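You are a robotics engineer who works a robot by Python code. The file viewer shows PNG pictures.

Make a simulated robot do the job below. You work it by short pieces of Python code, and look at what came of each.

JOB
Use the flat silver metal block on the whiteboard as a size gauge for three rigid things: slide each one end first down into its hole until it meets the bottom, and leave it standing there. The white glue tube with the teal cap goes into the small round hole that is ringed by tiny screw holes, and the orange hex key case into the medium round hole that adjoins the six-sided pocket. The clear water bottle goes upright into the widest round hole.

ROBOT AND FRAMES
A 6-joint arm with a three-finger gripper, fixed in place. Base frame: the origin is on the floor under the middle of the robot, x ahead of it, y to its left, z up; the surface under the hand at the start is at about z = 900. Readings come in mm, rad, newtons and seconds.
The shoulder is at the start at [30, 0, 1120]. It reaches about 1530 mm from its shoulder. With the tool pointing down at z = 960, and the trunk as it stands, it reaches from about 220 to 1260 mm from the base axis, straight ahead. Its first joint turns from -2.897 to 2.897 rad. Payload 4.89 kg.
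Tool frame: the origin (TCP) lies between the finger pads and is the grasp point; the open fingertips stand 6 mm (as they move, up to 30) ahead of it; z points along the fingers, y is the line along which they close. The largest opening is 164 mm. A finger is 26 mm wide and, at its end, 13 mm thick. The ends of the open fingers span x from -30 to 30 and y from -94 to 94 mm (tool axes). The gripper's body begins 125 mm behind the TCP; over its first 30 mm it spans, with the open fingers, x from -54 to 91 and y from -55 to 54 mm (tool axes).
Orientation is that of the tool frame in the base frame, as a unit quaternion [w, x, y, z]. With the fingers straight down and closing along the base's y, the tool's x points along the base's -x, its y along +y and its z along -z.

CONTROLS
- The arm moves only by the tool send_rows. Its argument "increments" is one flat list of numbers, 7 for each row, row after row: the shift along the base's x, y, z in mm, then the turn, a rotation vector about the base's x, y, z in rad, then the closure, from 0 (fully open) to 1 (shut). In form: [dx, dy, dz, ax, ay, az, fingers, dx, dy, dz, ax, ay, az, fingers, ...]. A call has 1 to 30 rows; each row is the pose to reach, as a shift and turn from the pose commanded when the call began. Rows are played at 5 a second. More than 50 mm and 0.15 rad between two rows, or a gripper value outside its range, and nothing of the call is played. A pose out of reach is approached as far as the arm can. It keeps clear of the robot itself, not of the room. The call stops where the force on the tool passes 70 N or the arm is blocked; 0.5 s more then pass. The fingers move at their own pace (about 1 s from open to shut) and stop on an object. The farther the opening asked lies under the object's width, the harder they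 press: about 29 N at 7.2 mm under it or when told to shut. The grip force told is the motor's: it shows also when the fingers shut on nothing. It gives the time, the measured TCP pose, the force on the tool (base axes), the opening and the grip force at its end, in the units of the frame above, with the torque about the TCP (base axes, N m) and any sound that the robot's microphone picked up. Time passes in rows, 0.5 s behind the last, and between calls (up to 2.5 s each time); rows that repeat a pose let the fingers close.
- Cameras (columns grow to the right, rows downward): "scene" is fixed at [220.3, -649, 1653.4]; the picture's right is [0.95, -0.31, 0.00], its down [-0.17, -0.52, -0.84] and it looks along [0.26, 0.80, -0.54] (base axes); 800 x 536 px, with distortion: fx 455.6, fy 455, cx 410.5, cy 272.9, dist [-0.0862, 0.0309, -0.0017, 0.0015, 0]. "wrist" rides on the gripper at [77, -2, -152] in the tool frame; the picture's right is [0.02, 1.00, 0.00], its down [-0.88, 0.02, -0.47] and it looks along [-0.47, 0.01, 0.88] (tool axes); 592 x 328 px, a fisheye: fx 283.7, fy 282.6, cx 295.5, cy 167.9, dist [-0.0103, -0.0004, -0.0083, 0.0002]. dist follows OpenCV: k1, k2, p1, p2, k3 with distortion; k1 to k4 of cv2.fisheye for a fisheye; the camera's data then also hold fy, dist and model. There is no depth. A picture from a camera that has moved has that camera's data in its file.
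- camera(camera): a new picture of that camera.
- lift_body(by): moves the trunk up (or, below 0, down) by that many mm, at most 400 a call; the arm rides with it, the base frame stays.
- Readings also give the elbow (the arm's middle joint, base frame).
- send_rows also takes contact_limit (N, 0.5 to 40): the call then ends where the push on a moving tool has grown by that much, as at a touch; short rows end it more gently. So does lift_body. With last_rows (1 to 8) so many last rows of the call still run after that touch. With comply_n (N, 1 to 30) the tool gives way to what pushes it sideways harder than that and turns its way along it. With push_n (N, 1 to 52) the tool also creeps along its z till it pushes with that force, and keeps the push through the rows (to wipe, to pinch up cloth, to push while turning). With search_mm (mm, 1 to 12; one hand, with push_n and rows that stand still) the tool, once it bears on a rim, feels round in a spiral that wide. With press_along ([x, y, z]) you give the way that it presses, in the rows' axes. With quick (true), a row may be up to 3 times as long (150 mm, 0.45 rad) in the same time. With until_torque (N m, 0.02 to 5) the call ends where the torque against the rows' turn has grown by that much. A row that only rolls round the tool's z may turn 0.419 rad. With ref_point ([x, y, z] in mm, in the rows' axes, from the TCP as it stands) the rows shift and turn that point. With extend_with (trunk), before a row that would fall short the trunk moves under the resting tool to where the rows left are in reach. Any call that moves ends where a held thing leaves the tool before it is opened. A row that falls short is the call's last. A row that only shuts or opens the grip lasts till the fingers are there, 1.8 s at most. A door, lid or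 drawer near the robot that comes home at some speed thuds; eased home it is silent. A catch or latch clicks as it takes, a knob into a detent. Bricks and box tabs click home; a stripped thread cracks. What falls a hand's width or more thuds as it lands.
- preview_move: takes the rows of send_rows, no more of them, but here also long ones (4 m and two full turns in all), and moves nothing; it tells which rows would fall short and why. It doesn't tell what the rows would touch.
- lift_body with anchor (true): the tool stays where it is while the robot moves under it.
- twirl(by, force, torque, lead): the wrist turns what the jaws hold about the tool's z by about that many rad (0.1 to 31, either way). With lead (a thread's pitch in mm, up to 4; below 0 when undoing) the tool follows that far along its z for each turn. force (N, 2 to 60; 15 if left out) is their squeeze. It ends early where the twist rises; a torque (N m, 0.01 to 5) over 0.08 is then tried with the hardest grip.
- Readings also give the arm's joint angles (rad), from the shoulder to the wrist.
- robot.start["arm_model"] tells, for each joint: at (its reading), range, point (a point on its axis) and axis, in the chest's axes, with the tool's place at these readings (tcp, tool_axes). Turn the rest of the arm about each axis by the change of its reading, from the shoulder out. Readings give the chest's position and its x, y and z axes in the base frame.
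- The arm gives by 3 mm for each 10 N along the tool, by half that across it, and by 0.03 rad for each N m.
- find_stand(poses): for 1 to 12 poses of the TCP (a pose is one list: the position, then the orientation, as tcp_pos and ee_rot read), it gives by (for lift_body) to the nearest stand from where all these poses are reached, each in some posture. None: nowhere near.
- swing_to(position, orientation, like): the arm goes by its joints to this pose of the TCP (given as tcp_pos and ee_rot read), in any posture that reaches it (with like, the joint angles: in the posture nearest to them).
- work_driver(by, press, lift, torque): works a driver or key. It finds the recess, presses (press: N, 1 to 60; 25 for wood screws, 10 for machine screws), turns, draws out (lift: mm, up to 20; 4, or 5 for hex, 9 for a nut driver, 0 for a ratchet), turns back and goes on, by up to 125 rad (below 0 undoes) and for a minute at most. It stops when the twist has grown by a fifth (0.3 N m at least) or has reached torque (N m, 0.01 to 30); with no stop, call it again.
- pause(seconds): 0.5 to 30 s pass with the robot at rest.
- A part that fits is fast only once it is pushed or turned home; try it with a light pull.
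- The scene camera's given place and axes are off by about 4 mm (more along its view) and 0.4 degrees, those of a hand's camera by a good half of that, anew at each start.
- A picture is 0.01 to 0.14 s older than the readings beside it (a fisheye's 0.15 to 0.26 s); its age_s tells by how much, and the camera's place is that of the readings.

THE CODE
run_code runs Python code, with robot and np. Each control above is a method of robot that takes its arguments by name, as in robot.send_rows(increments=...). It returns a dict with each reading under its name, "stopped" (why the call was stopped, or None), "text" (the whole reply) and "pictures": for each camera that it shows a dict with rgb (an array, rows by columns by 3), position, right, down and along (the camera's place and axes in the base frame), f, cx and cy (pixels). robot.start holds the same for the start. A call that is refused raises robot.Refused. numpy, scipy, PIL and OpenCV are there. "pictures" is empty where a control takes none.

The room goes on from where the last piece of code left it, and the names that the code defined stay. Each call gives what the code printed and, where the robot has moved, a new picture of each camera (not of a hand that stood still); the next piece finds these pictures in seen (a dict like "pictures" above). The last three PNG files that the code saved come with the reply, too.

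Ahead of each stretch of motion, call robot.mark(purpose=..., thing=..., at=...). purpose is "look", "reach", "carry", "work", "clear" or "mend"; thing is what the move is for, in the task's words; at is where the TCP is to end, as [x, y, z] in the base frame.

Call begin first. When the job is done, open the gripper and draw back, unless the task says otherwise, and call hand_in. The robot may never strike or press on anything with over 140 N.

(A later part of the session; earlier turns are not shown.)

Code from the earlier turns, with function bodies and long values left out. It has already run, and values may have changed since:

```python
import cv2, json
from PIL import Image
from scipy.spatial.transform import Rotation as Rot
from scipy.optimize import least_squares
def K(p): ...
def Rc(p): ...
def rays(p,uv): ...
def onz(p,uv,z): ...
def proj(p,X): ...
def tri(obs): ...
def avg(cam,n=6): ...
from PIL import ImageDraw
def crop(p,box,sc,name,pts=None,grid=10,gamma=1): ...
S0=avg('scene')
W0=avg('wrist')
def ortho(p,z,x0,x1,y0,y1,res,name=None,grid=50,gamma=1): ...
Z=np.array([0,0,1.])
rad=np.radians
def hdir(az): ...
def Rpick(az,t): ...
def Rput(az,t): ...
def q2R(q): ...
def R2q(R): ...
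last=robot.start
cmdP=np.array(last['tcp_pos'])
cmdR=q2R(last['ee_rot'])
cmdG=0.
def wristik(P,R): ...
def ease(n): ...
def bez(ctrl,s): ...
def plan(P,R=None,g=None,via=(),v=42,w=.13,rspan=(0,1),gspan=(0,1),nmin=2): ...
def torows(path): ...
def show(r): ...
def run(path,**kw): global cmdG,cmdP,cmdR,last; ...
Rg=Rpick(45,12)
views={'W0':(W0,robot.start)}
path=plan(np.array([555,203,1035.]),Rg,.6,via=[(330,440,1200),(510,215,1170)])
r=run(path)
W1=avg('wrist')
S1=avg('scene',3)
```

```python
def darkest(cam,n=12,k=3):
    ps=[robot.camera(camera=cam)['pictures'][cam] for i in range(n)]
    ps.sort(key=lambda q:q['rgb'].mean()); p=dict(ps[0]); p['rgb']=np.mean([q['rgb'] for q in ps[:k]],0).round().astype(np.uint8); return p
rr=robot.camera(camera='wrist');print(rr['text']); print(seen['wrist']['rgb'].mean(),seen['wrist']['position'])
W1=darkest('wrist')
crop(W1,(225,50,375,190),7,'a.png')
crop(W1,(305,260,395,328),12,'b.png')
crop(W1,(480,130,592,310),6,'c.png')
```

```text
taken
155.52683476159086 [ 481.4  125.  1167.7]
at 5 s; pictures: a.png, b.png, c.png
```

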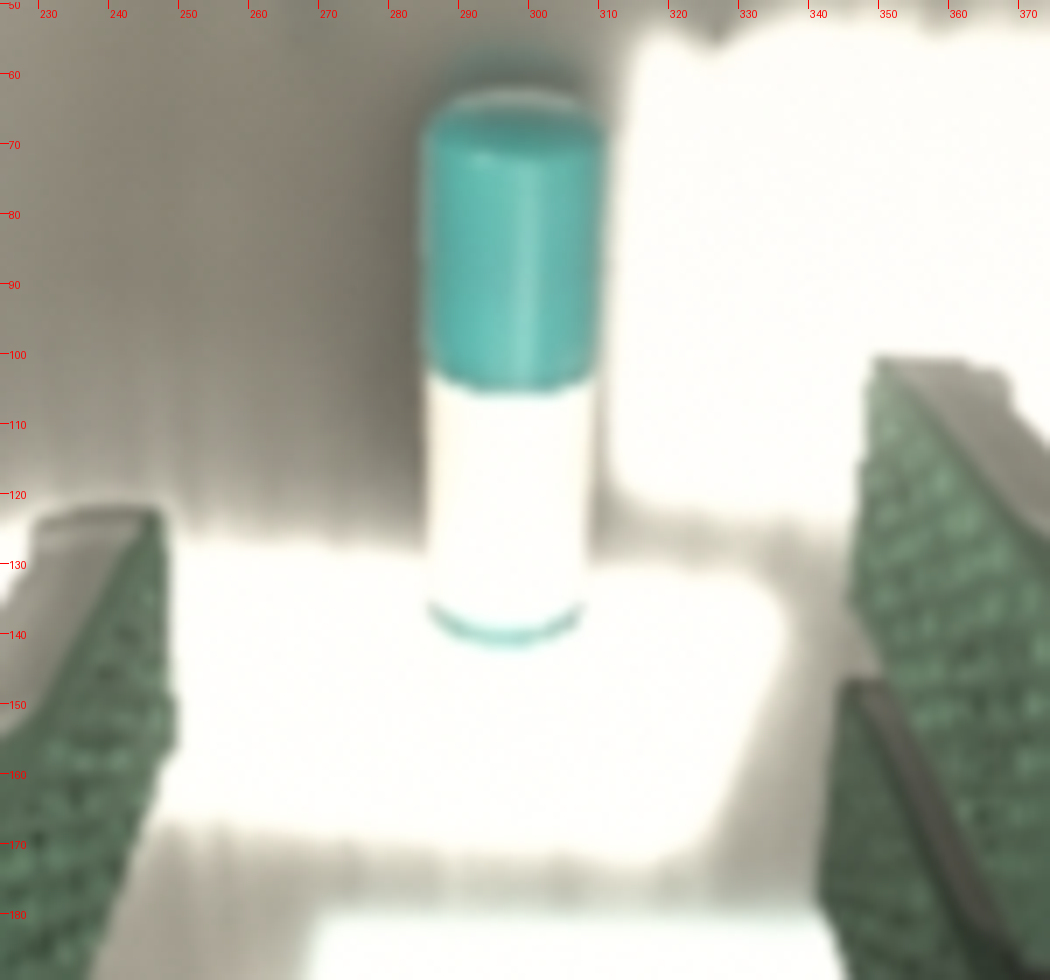

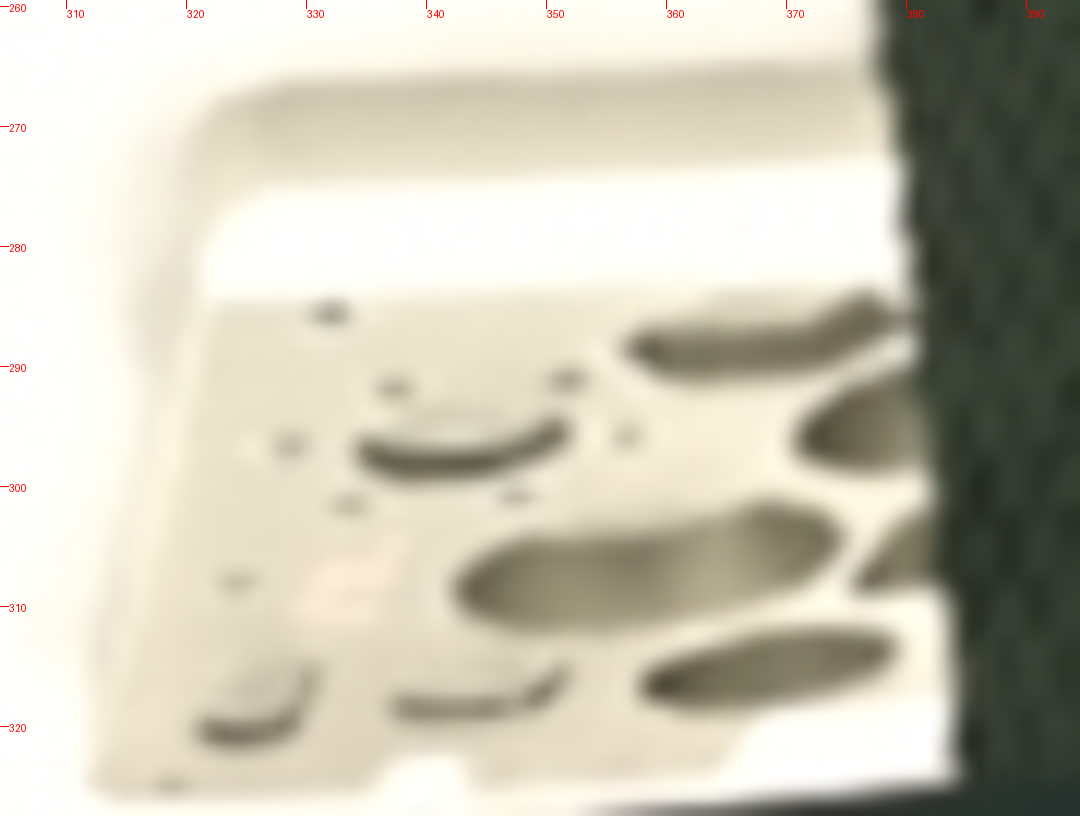

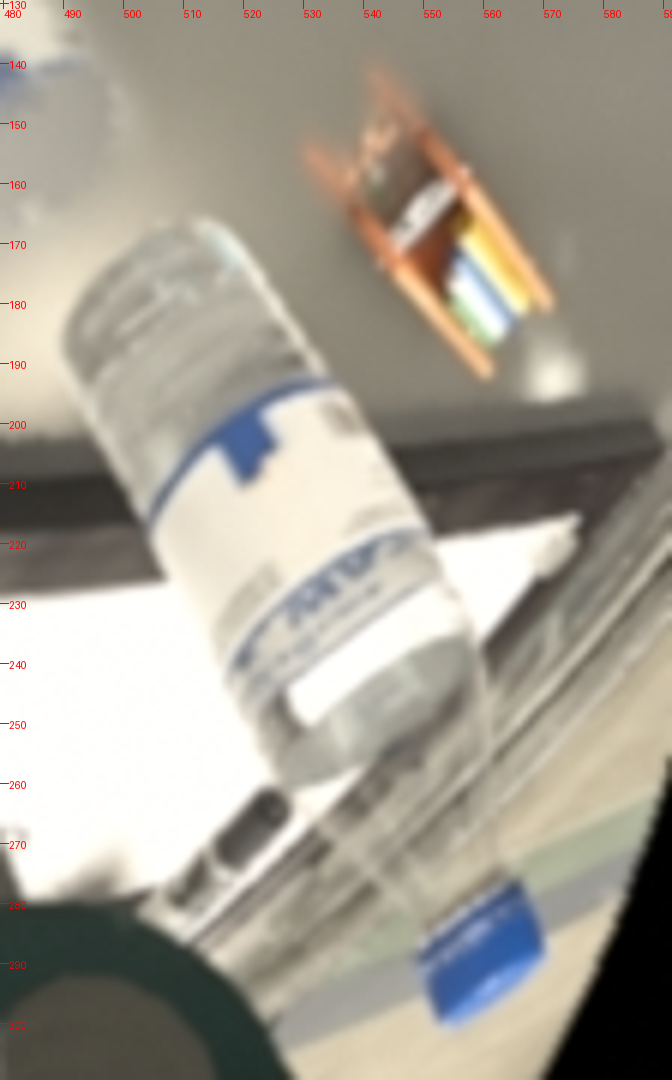

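```python
from scipy import ndimage as ndi
def blob(p,uv,r=3,sign=-1):
    g=p['rgb'].astype(float).mean(2);u,v=int(round(uv[0])),int(round(uv[1]))
    H,Wd=g.shape;V,U=np.mgrid[max(v-r,0):min(v+r+1,H),max(u-r,0):min(u+r+1,Wd)];a=g[V,U]
    f=lambda x:(x[0]+x[6]*(U-u)+x[7]*(V-v)+sign*x[1]*np.exp(-(U-x[2])**2/2/x[4]**2-(V-x[3])**2/2/x[5]**2)-a).ravel()
    x=least_squares(f,[np.median(a),40,uv[0],uv[1],r/3,r/3,0,0],loss='soft_l1',f_scale=5).x
    return (x[2],x[3]) if np.hypot(x[2]-uv[0],x[3]-uv[1])<r*.4 else uv
pics={'S0':S0,'W0':W0,'W1':W1}
obs=[]
def addobs(view,d,refine=0,sig=.35):
    for k,uv in d.items():
        obs[:]=[o for o in obs if (o[0],o[1])!=(view,k)]
        obs.append((view,k,np.array(blob(pics[view],uv,refine) if refine else uv,float),sig))
addobs('S0',dict(A=(460.5,235.6),B=(452.4,233.7),C=(451.2,229.3),D=(458.4,227),E=(466.6,228.9),F=(467.5,233),G=(461.3,240),H=(475,225),I=(419,234),J=(487.4,210.8)))
addobs('W0',dict(A=(265.6,310),B=(273.2,306.4),C=(285,308.2),D=(288,314),E=(280.2,317.8),F=(269.3,315.7),G=(253.3,307.5),H=(287.3,325),I=(297,278.5)),2)
addobs('W1',dict(A=(337.3,291.8),B=(351.7,291.1),C=(356.8,295.8),D=(347.5,300.9),E=(333.6,301.6),F=(328.6,296.6),G=(332,285.6),H=(324.2,308),J=(318.7,324.8)),2)
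addobs('S0',dict(big=(454,220),far=(451,210.5),cap=(348.3,201.7),pin=(322.3,261),s1=(315.8,263),s2=(303.8,253),gcap=(430.6,322.3),c3=(311.5,245),c4=(302.5,247.8)),sig=.7)
addobs('W0',dict(big=(309,315),far=(336.8,318),cap=(236.2,270),pin=(270.3,137),s1=(265,125.5),s2=(314,108.7),c3=(327.5,129.5),c4=(322,111.5)),sig=.7)
addobs('W1',dict(far=(368.5,315.2),cap=(561.5,294.3),pin=(550,165.3),s1=(557,158.3),gcap=(297.8,67.5),c3=(560.8,192),c4=(571,180.5)),sig=.7)
camx={'W':np.zeros(6),'S':np.zeros(6)}
def corr(p,x=None):
    if x is None: x=camx['W' if p['model']=='fisheye' else 'S']
    q=dict(p);R=Rc(p);U,_,Vt=np.linalg.svd(R);R=U@Vt;R2=R@Rot.from_rotvec(x[3:]).as_matrix()
    q['position']=p['position']+R@x[:3];q['right'],q['down'],q['along']=R2.T;return q
PT={}
flat=set('A B C D E F G H J big far med'.split())
def BA(extra=None,verbose=True):
    global ztop
    names=sorted({o[1] for o in obs});names=[n for n in names if sum(o[1]==n for o in obs)>1]
    X0=np.array([tri([(pics[o[0]],o[2]) for o in obs if o[1]==n])[0] for n in names])
    oo=[o for o in obs if o[1] in names]
    def f(x):
        X=x[13:].reshape(-1,3);cp={k:corr(p,x[:6] if k[0]=='W' else x[6:12]) for k,p in pics.items()}
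        r=[(proj(cp[o[0]],X[names.index(o[1])])[0]-o[2])/o[3] for o in oo]
        r+=[x[:3]/2,x[3:6]/rad(.25),x[6:9]/np.array([4,4,7]),x[9:12]/rad(.4),np.array([(X[i,2]-x[12])/.3 for i,n in enumerate(names) if n in flat])]
        if extra: r.append(extra(x))
        return np.concatenate(r)
    s=least_squares(f,np.r_[np.zeros(12),941,X0.ravel()],x_scale='jac',loss='soft_l1',f_scale=2);x=s.x
    sd=np.sqrt(np.diag(np.linalg.inv(s.jac.T@s.jac)))
    camx['W']=x[:6];camx['S']=x[6:12];ztop=x[12]
    print('W',x[:3],np.degrees(x[3:6]),'sd',sd[:3],np.degrees(sd[3:6]));print('S',x[6:9],np.degrees(x[9:12]),'ztop',x[12],sd[12])
    for i,n in enumerate(names):
        PT[n]=x[13+3*i:16+3*i]
        if verbose: print(n,PT[n].round(1),sd[13+3*i:16+3*i].round(1),[(o[0],round(float(np.linalg.norm(s.fun[2*j:2*j+2])*o[3]),1)) for j,o in enumerate(oo) if o[1]==n])
BA()
def toolcam(p,r):
    q=corr(p);R=q2R(r['ee_rot']).as_matrix();q['position']=(q['position']-r['tcp_pos'])@R
    for k in('right','down','along'): q[k]=q[k]@R
    return q
def ony(p,uv,y):
    d=rays(p,uv)[0];return p['position']+d*(y-p['position'][1])/d[1]
T1=toolcam(W1,views['W1'][1]);print(T1['position'])
print(ony(T1,(248,122.3),-33.15),ony(T1,(249.6,156),-33.15),ony(T1,(349,100.5),33.15),ony(T1,(345.5,135),33.15),ony(T1,(344.3,146.5),33.15),ony(T1,(341.3,178),33.15))
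```

```text
W [-0.325  0.244 -0.138] [-0.285 -0.104  0.091] sd [1.644 1.854 1.839] [0.158 0.143 0.147]
S [-0.755  1.228  1.418] [-0.274 -0.156 -0.246] ztop 941.4898185679181 2.8786659271772934
A [779.3 545.4 941.5] [1.1 1.5 2.9] [('S0', 0.2), ('W0', 0.0), ('W1', 0.3)]
B [758.8 565.2 941.5] [1.1 1.6 2.9] [('S0', 0.2), ('W0', 0.1), ('W1', 0.1)]
C [766.5 594.2 941.5] [1.1 1.6 2.9] [('S0', 0.1), ('W0', 0.1), ('W1', 0.0)]
D [795.  601.9 941.5] [1.1 1.6 2.9] [('S0', 0.1), ('W0', 0.1), ('W1', 0.1)]
E [815.8 581.  941.5] [1.1 1.5 2.9] [('S0', 0.2), ('W0', 0.5), ('W1', 0.2)]
F [806.8 553.3 941.5] [1.1 1.5 2.9] [('S0', 0.2), ('W0', 0.1), ('W1', 0.2)]
G [768.6 515.  941.5] [1.1 1.5 2.9] [('S0', 0.2), ('W0', 0.1), ('W1', 0.0)]
H [855.7 599.7 941.4] [1.2 1.6 2.9] [('S0', 0.1), ('W0', 0.2), ('W1', 0.3)]
I [662.  621.3 926.8] [1.6 1.5 3. ] [('S0', 0.0), ('W0', 0.0)]
J [946.1 688.4 941.5] [1.9 2.4 2.9] [('S0', 0.1), ('W1', 0.2)]
big [800.5 654.9 941.5] [2.4 2.2 2.9] [('S0', 0.3), ('W0', 0.4)]
c3 [309.7 660.3 925.4] [2.  1.9 3.1] [('S0', 0.2), ('W0', 0.1), ('W1', 0.2)]
c4 [280.2 650.  925.1] [2.1 1.9 3.1] [('S0', 0.4), ('W0', 0.2), ('W1', 0.2)]
cap [ 419.   541.1 1113.3] [1.7 1.6 2.4] [('S0', 0.3), ('W0', 0.2), ('W1', 0.3)]
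far [820.4 729.  941.5] [1.9 2.3 2.9] [('S0', 0.1), ('W0', 0.5), ('W1', 0.4)]
gcap [548.1 193.8 909.9] [2.  2.2 4.2] [('S0', 0.1), ('W1', 0.0)]
pin [328.1 569.7 913.3] [2.1 2.  2.9] [('S0', 0.4), ('W0', 0.7), ('W1', 1.0)]
s1 [308.9 562.4 914.6] [2.1 1.9 2.8] [('S0', 0.3), ('W0', 0.1), ('W1', 0.3)]
s2 [280.2 638.6 912.5] [2.2 2.  4. ] [('S0', 0.0), ('W0', 0.0)]
[  77.334   -1.684 -152.569]
[ 13.355 -33.15   28.723] [-12.073 -33.15   28.114] [31.887 33.15  22.938] [ 7.287 33.15  24.054] [-1.36  33.15  24.188] [-25.652  33.15   22.49 ]
at 5 s; pictures: none, as the robot has not moved
```

```python
c1=corr(W1)
for z in(910,912.5):
    a=onz(c1,(297.8,68),z);b=onz(c1,(296.7,134.5),z);m=onz(c1,(297.2,99),z)
    print(a,m,b,np.degrees(np.arctan2(*(b-a)[1::-1])),np.linalg.norm(m-a),np.linalg.norm(b-a),'dia',np.linalg.norm(onz(c1,(284.8,80),z)-onz(c1,(310.5,80.5),z)),np.linalg.norm(onz(c1,(285.3,115),z)-onz(c1,(308.8,115.5),z)))
    print(onz(corr(W0),(145.5,249),z))
cs=corr(S0)
print(proj(cs,[(231.7,610.2,1480.8),(200.5,515,1481),(200.5,515,1421),(200.5,515,1381)]))
crop(S0,(190,20,310,200),5,'a.png')
crop(W0,(110,215,160,265),14,'b.png')
crop(S1,(340,120,480,335),4,'c.png')
```

```text
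[548.407 194.168 910.   ] [572.288 218.168 910.   ] [602.957 249.285 910.   ] 45.29615133289717 33.8571407888362 77.54708869382068 dia 25.01564236053196 24.573110109296934
[616.177 257.519 910.   ]
[547.76  193.496 912.5  ] [571.41  217.264 912.5  ] [601.782 248.079 912.5  ] 45.29615133289713 33.52902402430036 76.79556333613947 dia 24.773210440916632 24.334966864008234
[613.473 259.57  912.5  ]
[[258.404  64.219]
 [245.736  71.022]
 [250.181  97.96 ]
 [253.044 115.138]]
at 5 s; pictures: a.png, b.png, c.png
```

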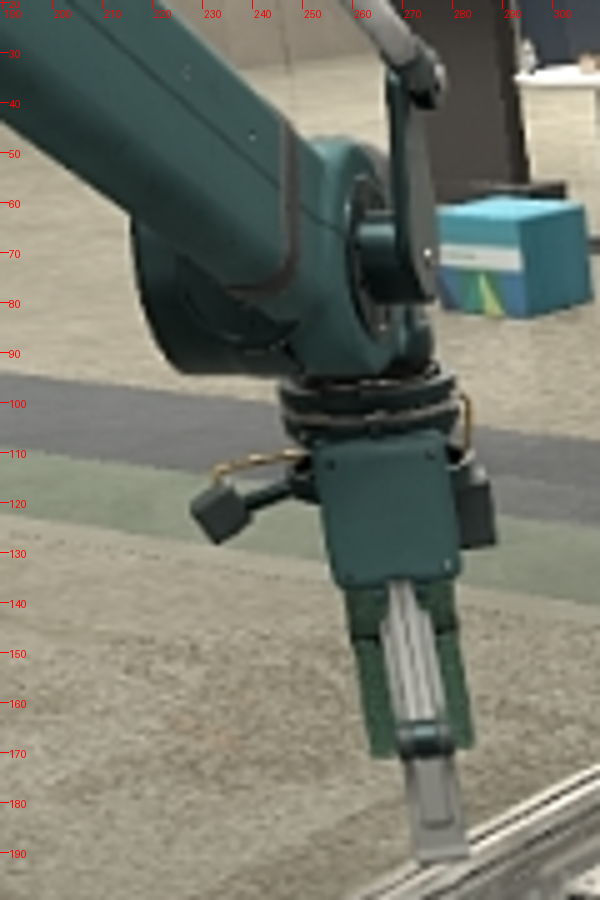

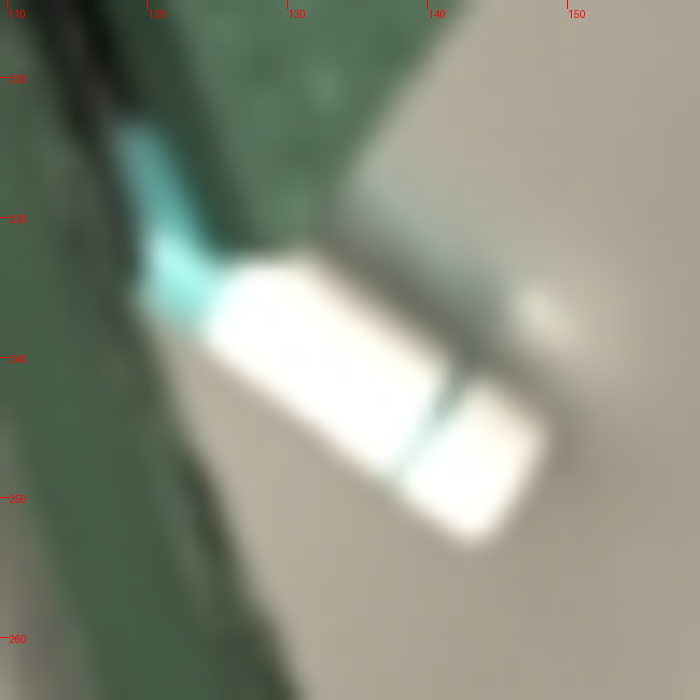

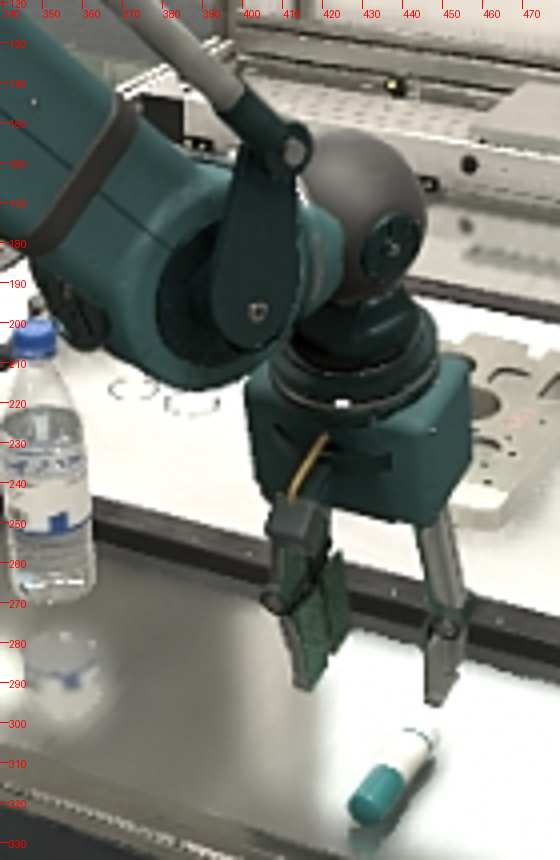

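```python
tg=8;Rg=Rpick(45.3,tg);capend=np.array([547.9,193.6,912.2])
Pg=capend+36*hdir(45.3)-23*Rg.apply([0,0,1]);print(Pg)
robot.mark(purpose="reach",thing="white glue tube",at=list(map(float,Pg)))
r=run(plan(Pg+[0,0,10],Rg,.68,v=25))
W2=darkest('wrist',4,2);views['W2']=(W2,r)
r=run(plan(Pg,v=5),contact_limit=4)
W3=darkest('wrist');views['W3']=(W3,r)
crop(W3,(215,70,385,240),6,'a.png')
```

```text
[570.971 216.914 934.976]
time: 6.9
tcp_pos: [573.6, 216.4, 946.5]
ee_rot: [0.068, -0.384, 0.921, 0.029]
wrist_force: [-0.4, 0.7, 0.0]
ft_torque: [-0.01, 0.0, -0.01]
finger_gap: 52.1
finger_force: 0.1
joint angles: [-0.346, 0.243, 0.0, 2.555, 0.065, 1.44, -0.447]
elbow: [164.8, 46.7, 1695.0]
joints allow a turn about the tool's z of: [3.316, -2.443]
trunk travel left (down, up): [-167.0, 223.0]
chest position: [0.0, -0.1, 1120.7]
chest axes: [[1.0, 0.0, 0.0], [0.0, 1.0, 0.0], [0.0, 0.0, 1.0]]
err [ 2.629 -0.514  1.524] [ 0.007 -0.005 -0.001]
time: 7.7
tcp_pos: [573.8, 215.7, 934.9]
ee_rot: [0.068, -0.384, 0.921, 0.029]
wrist_force: [-0.5, -0.7, -0.7]
ft_torque: [0.04, -0.01, -0.01]
finger_gap: 52.1
finger_force: 0.2
joint angles: [-0.346, 0.264, 0.0, 2.581, 0.065, 1.44, -0.447]
elbow: [174.6, 51.3, 1692.7]
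joints allow a turn about the tool's z of: [3.316, -2.443]
trunk travel left (down, up): [-167.0, 223.0]
chest position: [0.0, -0.1, 1120.6]
chest axes: [[1.0, 0.0, 0.0], [0.0, 1.0, 0.0], [0.0, 0.0, 1.0]]
err [ 2.829 -1.214 -0.076] [ 0.007 -0.005 -0.001]
at 8 s; pictures: scene, wrist, a.png
```

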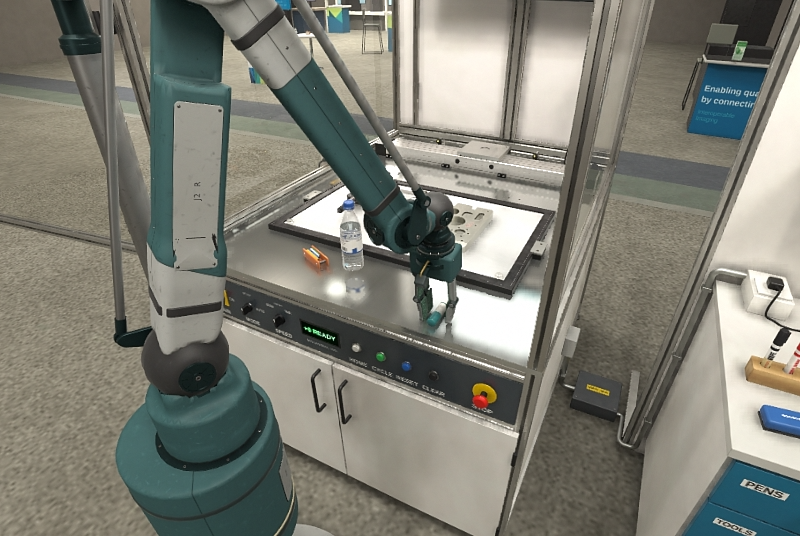

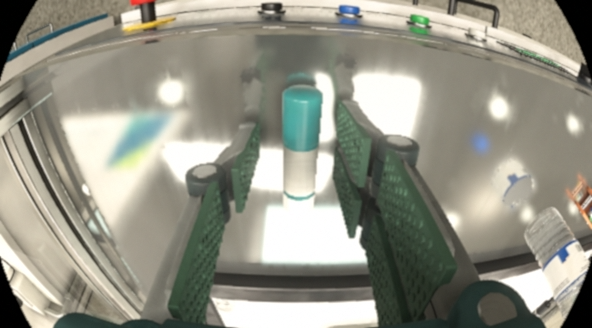

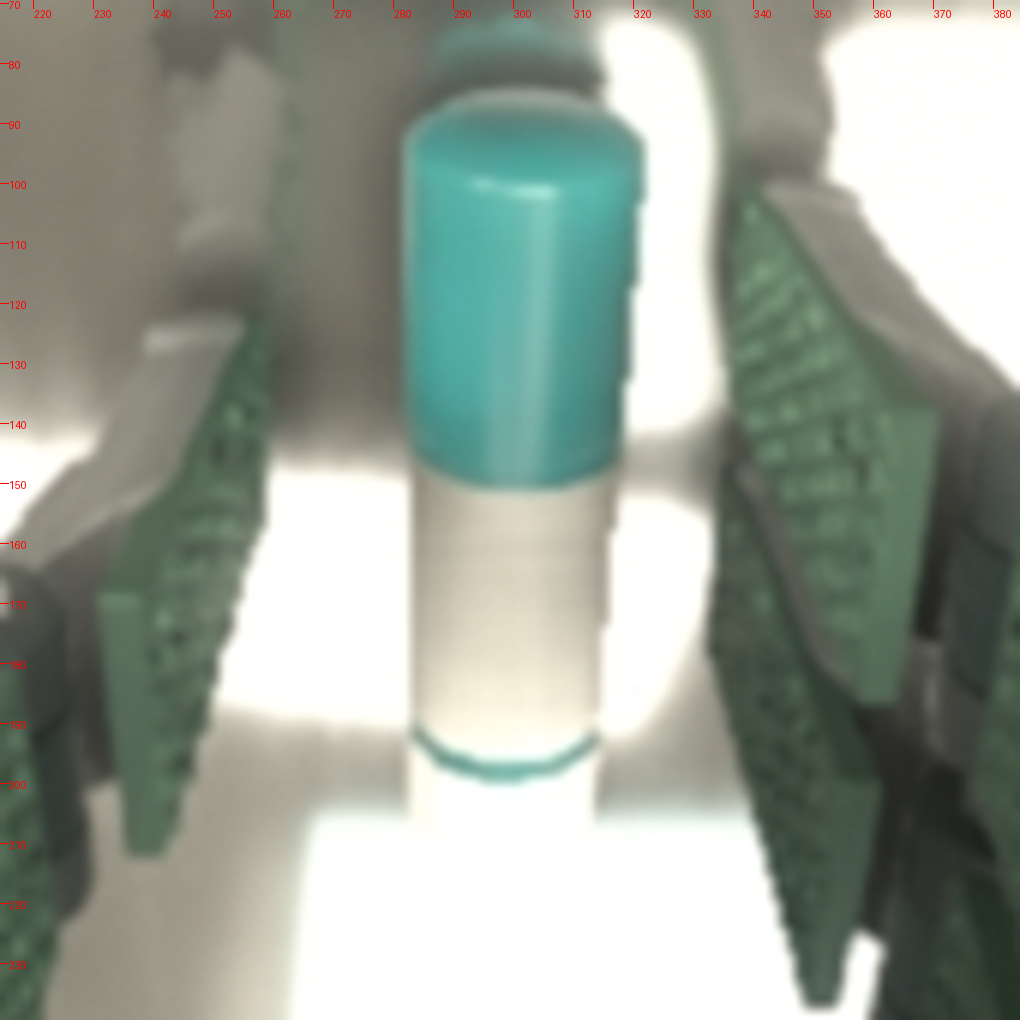

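```python
c3=corr(W3);T3=toolcam(W3,views['W3'][1])
print('band top',tri([(c1,(296.5,140.6)),(c3,(298.5,198))]))
print('cap edge top',tri([(c1,(297,105.8)),(c3,(300,151))]))
for z in(909,912):
    a=onz(c3,(301.8,94),z);b=onz(c3,(298.7,189),z);print(a,b,np.linalg.norm(onz(c3,(281.7,110),z)-onz(c3,(320.6,110.5),z)))
print(ony(T3,(258.3,122),-26.05),ony(T3,(258.8,156),-26.05),ony(T3,(337,100),26.05),ony(T3,(332,178),26.05))
print(ony(T3,(237.5,168.3),-26.05),ony(T3,(241.5,212),-26.05),ony(T3,(362,137.5),26.05),ony(T3,(356,186.5),26.05),ony(T3,(348.5,237),26.05))
print((onz(c3,(300.3,143),912)-last['tcp_pos'])@q2R(last['ee_rot']).as_matrix())
```

```text
band top (array([604.419, 250.009, 919.551]), [0.4, 0.4])
cap edge top (array([574.182, 219.379, 920.835]), [0.4, 0.4])
[549.476 194.484 909.   ] [604.73 250.13 909.  ] 25.021657760455344
[548.691 193.565 912.   ] [602.947 248.204 912.   ] 24.569067514911946
[ 15.024 -26.05   25.455] [ -8.237 -26.05   21.125] [30.174 26.05  29.648] [-26.639  26.05   24.006]
[ 19.943 -26.05  -48.505] [ -2.723 -26.05  -49.429] [ 33.859  26.05  -45.546] [ 10.375  26.05  -46.522] [-19.148  26.05  -47.873]
[ 1.094  2.231 22.992]
at 8 s; pictures: none, as the robot has not moved
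```

```python
P0=cmdP.copy();lat=Rg.apply([0,2.2,0])
path=[(P0+lat*min(1,(i+1)/2)+[0,0,-1.0*(i+1)],cmdR,cmdG) for i in range(5)]
r=run(path,contact_limit=3)
```

```text
time: 9.1
tcp_pos: [569.8, 218.1, 934.4]
ee_rot: [0.067, -0.384, 0.921, 0.029]
wrist_force: [-0.5, 0.0, 0.3]
ft_torque: [0.01, 0.0, 0.01]
finger_gap: 52.1
finger_force: 0.1
joint angles: [-0.351, 0.265, 0.0, 2.583, 0.065, 1.442, -0.442]
elbow: [177.1, 52.7, 1691.4]
joints allow a turn about the tool's z of: [3.316, -2.443]
trunk travel left (down, up): [-167.0, 223.0]
chest position: [0.0, -0.1, 1120.6]
chest axes: [[1.0, 0.0, 0.0], [0.0, 1.0, 0.0], [0.0, 0.0, 1.0]]
stopped in row 4: the force on the tool changed by as much as was asked; the commanded pose now lies on the row's line, as far along as the tool got
err [0. 0. 0.] [0. 0. 0.]
at 9 s; pictures: scene, wrist
```

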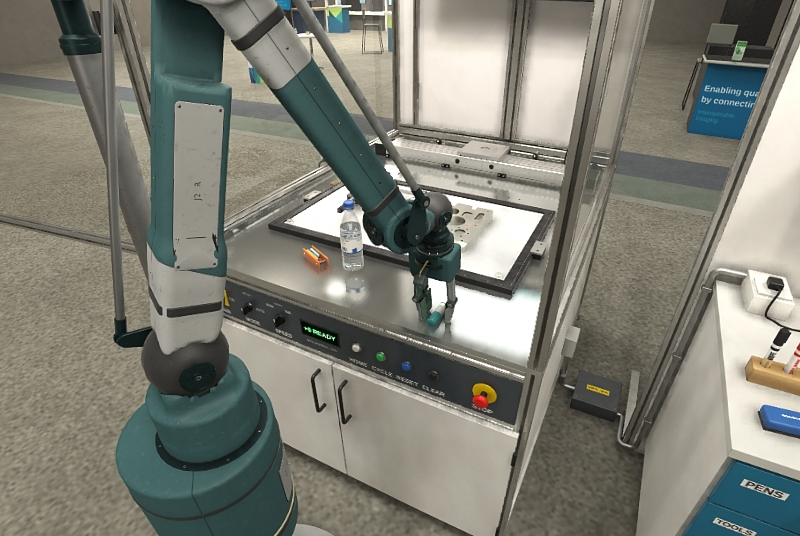

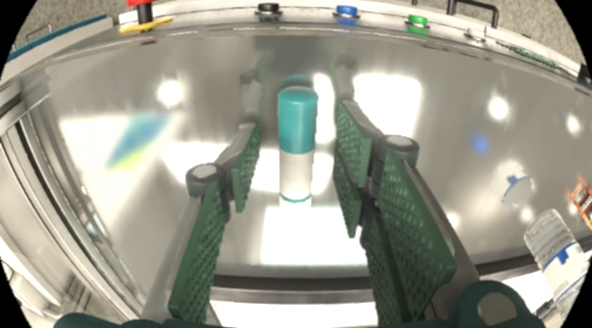

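```python
r=run([(cmdP+[0,0,.6],cmdR,.8),(cmdP+[0,0,.6],cmdR,1.0),(cmdP+[0,0,.6],cmdR,1.0)])
W4=darkest('wrist');views['W4']=(W4,r)
crop(W4,(215,70,385,240),6,'a.png')
```

```text
time: 10.4
tcp_pos: [569.8, 218.1, 934.3]
ee_rot: [0.067, -0.384, 0.921, 0.028]
wrist_force: [0.7, -0.3, -0.1]
mean force: [-0.02, 0.2, -0.03]
ft_torque: [-0.03, -0.04, 0.01]
finger_gap: 24.6
finger_force: 28.5
joint angles: [-0.351, 0.265, 0.0, 2.583, 0.065, 1.442, -0.442]
elbow: [177.1, 52.7, 1691.4]
joints allow a turn about the tool's z of: [3.316, -2.443]
trunk travel left (down, up): [-167.0, 223.0]
chest position: [0.0, -0.1, 1120.6]
chest axes: [[1.0, 0.0, 0.0], [0.0, 1.0, 0.0], [0.0, 0.0, 1.0]]
err [ 0.   0.  -0.7] [-0.002 -0.001 -0.   ]
at 10 s; pictures: scene, wrist, a.png
```

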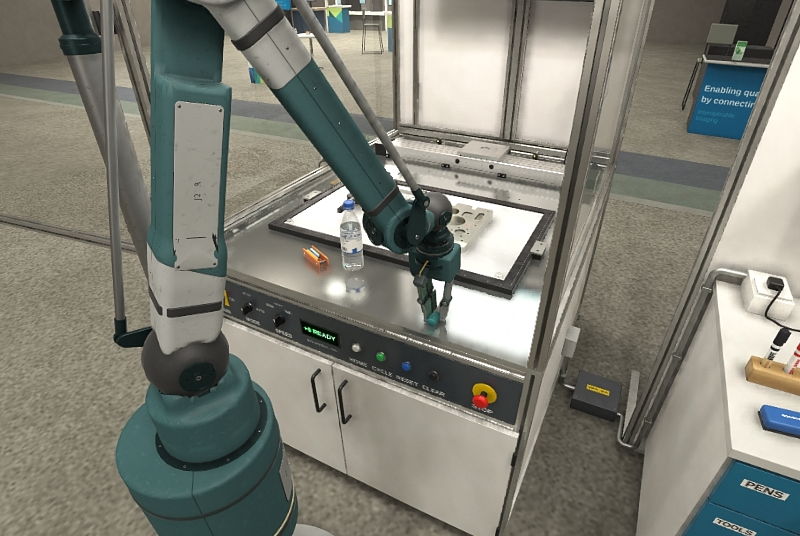

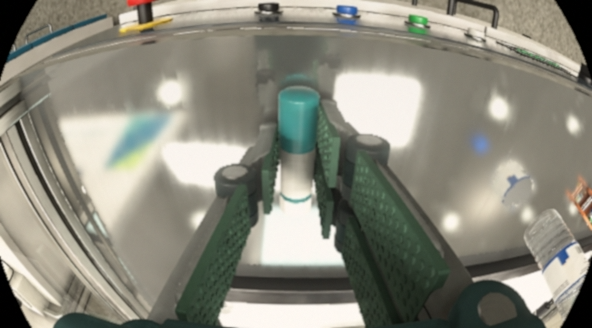

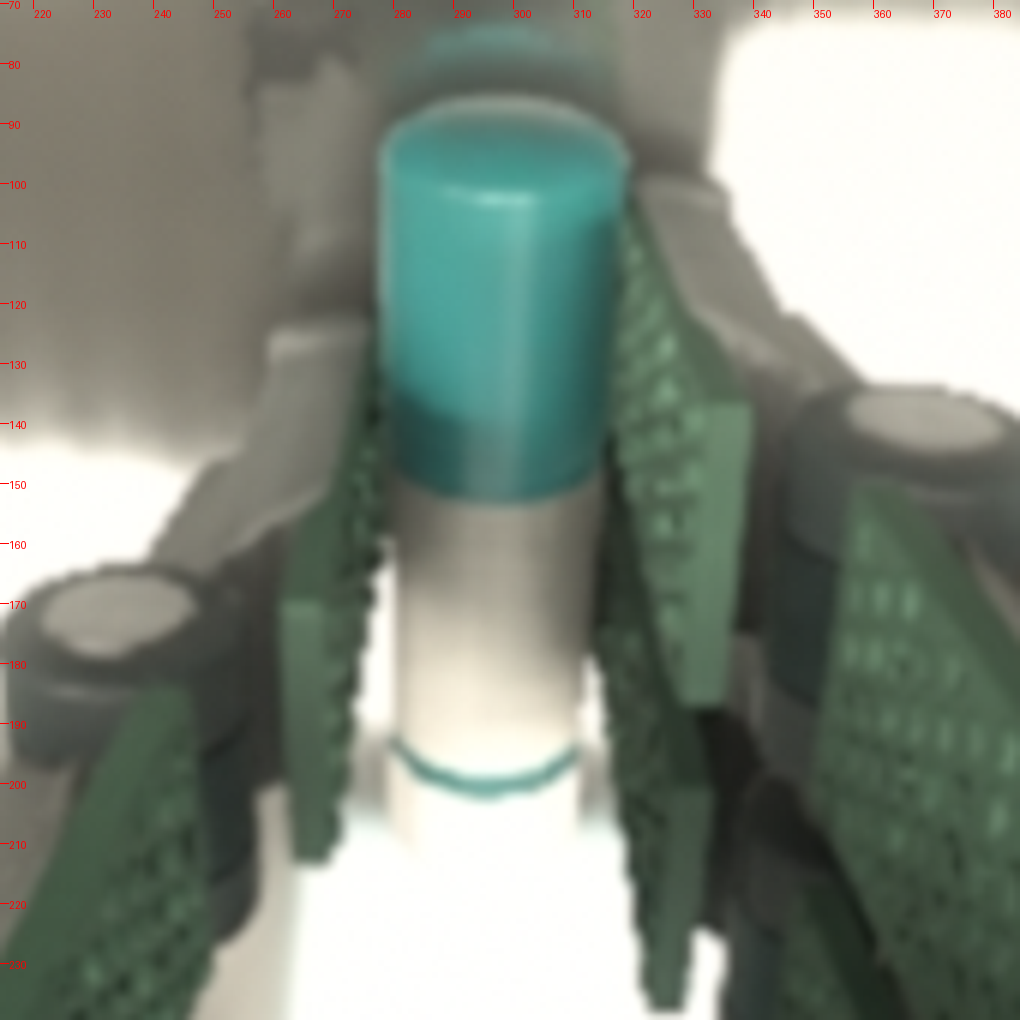

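```python
Rm=q2R(last['ee_rot']);Pm=np.array(last['tcp_pos'])
gcap_t=Rm.inv().apply(onz(corr(W4),(298.5,95),912.3)-Pm);gax_t=Rm.inv().apply(hdir(45.3));gax_t[1]=0;gax_t/=np.linalg.norm(gax_t)
gbase_t=gcap_t+91*gax_t;print(gcap_t,gax_t,gbase_t);gbase_t[1]=0
tg=np.degrees(np.arcsin(gax_t[2]));Rp=Rput(80,tg)
small=np.mean([PT[k] for k in 'ABCDEF'],0);print(small,tg)
Ph=small+[0,0,45]-Rp.apply(gbase_t)
path=plan(Ph,Rp,via=[cmdP+[0,0,130],Ph+[-40,-60,70]],rspan=(.08,.97),w=.145)
def chk(path,step=2):
    print(len(path))
    for P,R,g in path[::step]+[path[-1]]:
        w,az,e=wristik(P,R);print(P.round(),w.round(),e.round(2),round(g,2),'wall',round(((w[1]+27)-(w[0]-730))*.707))
chk(path)
```

```text
[36.479 -0.432 16.897] [-0.989  0.     0.145] [-53.562  -0.432  30.071]
[787.021 573.505 941.507] 8.324402779151486
34
[570. 218. 936.] [ 540.  187. 1230.] [ 0.06  1.44 -0.44] 1.0 wall 286
[570. 218. 942.] [ 540.  187. 1236.] [ 0.06  1.44 -0.44] 1.0 wall 286
[571. 220. 955.] [ 541.  189. 1249.] [ 0.06  1.44 -0.44] 1.0 wall 286
[575. 226. 972.] [ 555.  190. 1266.] [ 0.09  1.47 -0.4 ] 1.0 wall 277
[582. 238. 992.] [ 593.  184. 1284.] [ 0.19  1.55 -0.29] 1.0 wall 246
[ 595.  258. 1013.] [ 637.  178. 1296.] [ 0.3   1.63 -0.14] 1.0 wall 211
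[ 613.  286. 1033.] [ 683.  173. 1299.] [0.44 1.7  0.05] 1.0 wall 175
[ 636.  322. 1051.] [ 725.  171. 1291.] [0.61 1.74 0.27] 1.0 wall 144
[ 662.  362. 1064.] [ 758.  173. 1272.] [0.78 1.74 0.51] 1.0 wall 121
[ 688.  405. 1073.] [ 779.  179. 1244.] [0.95 1.69 0.76] 1.0 wall 111
[ 714.  445. 1076.] [ 786.  190. 1211.] [1.1  1.6  0.99] 1.0 wall 114
[ 736.  480. 1074.] [ 782.  205. 1177.] [1.22 1.47 1.19] 1.0 wall 127
[ 754.  508. 1069.] [ 769.  221. 1146.] [1.3  1.34 1.36] 1.0 wall 148
[ 767.  528. 1061.] [ 753.  237. 1121.] [1.36 1.21 1.5 ] 1.0 wall 171
[ 776.  541. 1054.] [ 737.  250. 1101.] [1.39 1.1  1.61] 1.0 wall 191
[ 781.  548. 1048.] [ 730.  259. 1091.] [1.4  1.05 1.66] 1.0 wall 202
[ 783.  551. 1044.] [ 732.  262. 1087.] [1.4  1.05 1.66] 1.0 wall 203
[ 783.  552. 1044.] [ 732.  262. 1087.] [1.4  1.04 1.66] 1.0 wall 203
at 10 s; pictures: none, as the robot has not moved
```

```python
R0=Rot.from_matrix(np.array([[0,0,1],[0,1,0],[-1,0,0.]]))
def smooth(s,span): 
    s=np.clip((np.array(s)-span[0])/(span[1]-span[0]),0,1); return s
def plan2(P,R=None,g=None,via=(),v=40,w=.135,rspan=(0,1),gspan=(0,1),ramp=3):
    R=cmdR if R is None else R; g=cmdG if g is None else g
    _,a0,e0=wristik(cmdP,cmdR);_,a1,e1=wristik(P,R);ctrl=[cmdP]+list(via)+[P]
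    def pose(s):
        sr=smooth(s,rspan)
        return bez(ctrl,s),Rot.from_euler('z',(a0+(a1-a0)*sr)[:,None])*Rot.from_euler('XYX',e0+np.outer(sr,e1-e0))*R0,cmdG+(g-cmdG)*smooth(s,gspan)
    s=np.linspace(0,1,400);Ps,Rs,_=pose(s)
    c=np.r_[0,np.cumsum(((np.linalg.norm(np.diff(Ps,axis=0),axis=1)/v)**4+((Rs[1:]*Rs[:-1].inv()).magnitude()/w)**4)**.25)]
    for n in range(2,100):
        i=np.arange(n);sp=np.minimum(1,np.minimum(i+.7,n-i-.3)/(ramp+.7))
        if sp.sum()>=c[-1]: break
    Ps,Rs,G=pose(np.interp(np.cumsum(sp)/sp.sum()*c[-1],c,s))
    return [(Ps[i],Rs[i],float(G[i])) for i in range(n)]
Rp=Rput(75,tg);Ph=small+[0,0,40]-Rp.apply(gbase_t)
path=plan2(Ph,Rp,via=[cmdP+[0,0,120],Ph+[-60,-90,50]],rspan=(.07,1))
chk(path);print(robot.preview_move(increments=torows(path))['text'])
```

```text
26
[570. 218. 942.] [ 540.  187. 1236.] [ 0.06  1.44 -0.44] 1.0 wall 286
[575. 226. 970.] [ 544.  179. 1262.] [ 0.12  1.42 -0.38] 1.0 wall 277
[585. 243. 996.] [ 555.  157. 1278.] [ 0.26  1.39 -0.22] 1.0 wall 254
[ 601.  268. 1017.] [ 570.  145. 1285.] [ 0.39  1.36 -0.04] 1.0 wall 235
[ 620.  299. 1033.] [ 587.  142. 1283.] [0.52 1.33 0.15] 1.0 wall 221
[ 642.  333. 1046.] [ 606.  147. 1274.] [0.65 1.3  0.34] 1.0 wall 210
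[ 664.  369. 1054.] [ 626.  157. 1259.] [0.76 1.26 0.55] 1.0 wall 204
[ 687.  406. 1060.] [ 645.  172. 1237.] [0.88 1.21 0.75] 1.0 wall 201
[ 710.  442. 1061.] [ 663.  190. 1211.] [0.99 1.16 0.96] 1.0 wall 201
[ 732.  477. 1059.] [ 679.  211. 1180.] [1.1  1.11 1.16] 1.0 wall 204
[ 753.  509. 1054.] [ 692.  233. 1146.] [1.21 1.04 1.36] 1.0 wall 211
[ 771.  536. 1046.] [ 701.  254. 1109.] [1.31 0.98 1.55] 1.0 wall 219
[ 780.  550. 1040.] [ 705.  267. 1086.] [1.38 0.94 1.66] 1.0 wall 225
[ 781.  552. 1039.] [ 705.  268. 1082.] [1.39 0.94 1.68] 1.0 wall 226
every row is in reach
at 10 s; pictures: scene, wrist
```

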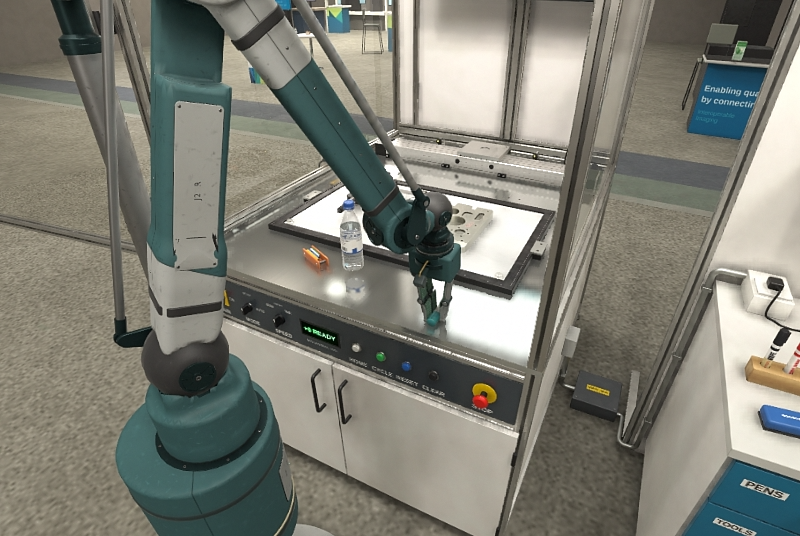

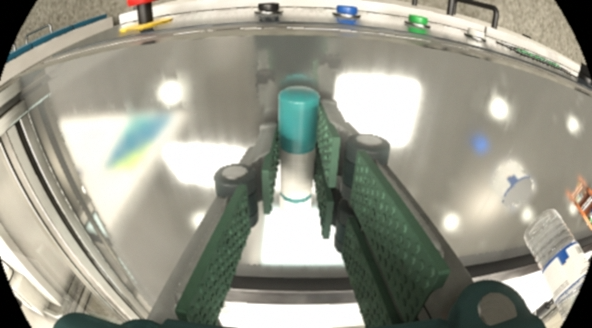

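```python
robot.mark(purpose="carry",thing="white glue tube",at=list(map(float,Ph-[0,0,46])))
r=run(path)
W5=darkest('wrist');views['W5']=(W5,r);S5=avg('scene',3)
crop(W5,(0,0,592,328),2,'a.png',grid=50)
crop(W5,(215,70,425,280),5,'b.png')
crop(S5,(400,165,520,275),9,'c.png')
```

```text
time: 16.1
tcp_pos: [781.8, 551.7, 1038.7]
ee_rot: [-0.399, 0.597, 0.462, 0.521]
wrist_force: [-0.1, 0.9, 0.1]
ft_torque: [0.0, -0.01, 0.02]
finger_gap: 24.6
finger_force: 29.4
joint angles: [-0.377, 0.705, 0.0, 2.681, 1.396, 0.941, 1.67]
elbow: [388.1, 139.5, 1571.4]
joints allow a turn about the tool's z of: [1.222, -4.538]
trunk travel left (down, up): [-167.0, 223.0]
chest position: [0.0, -0.1, 1120.7]
chest axes: [[1.0, 0.0, 0.0], [0.0, 1.0, 0.0], [0.0, 0.0, 1.0]]
err [ 0.473 -0.555 -0.159] [ 0.004 -0.006  0.004]
[125, 125, 125]
at 16 s; pictures: scene, wrist, a.png, b.png, c.png
```

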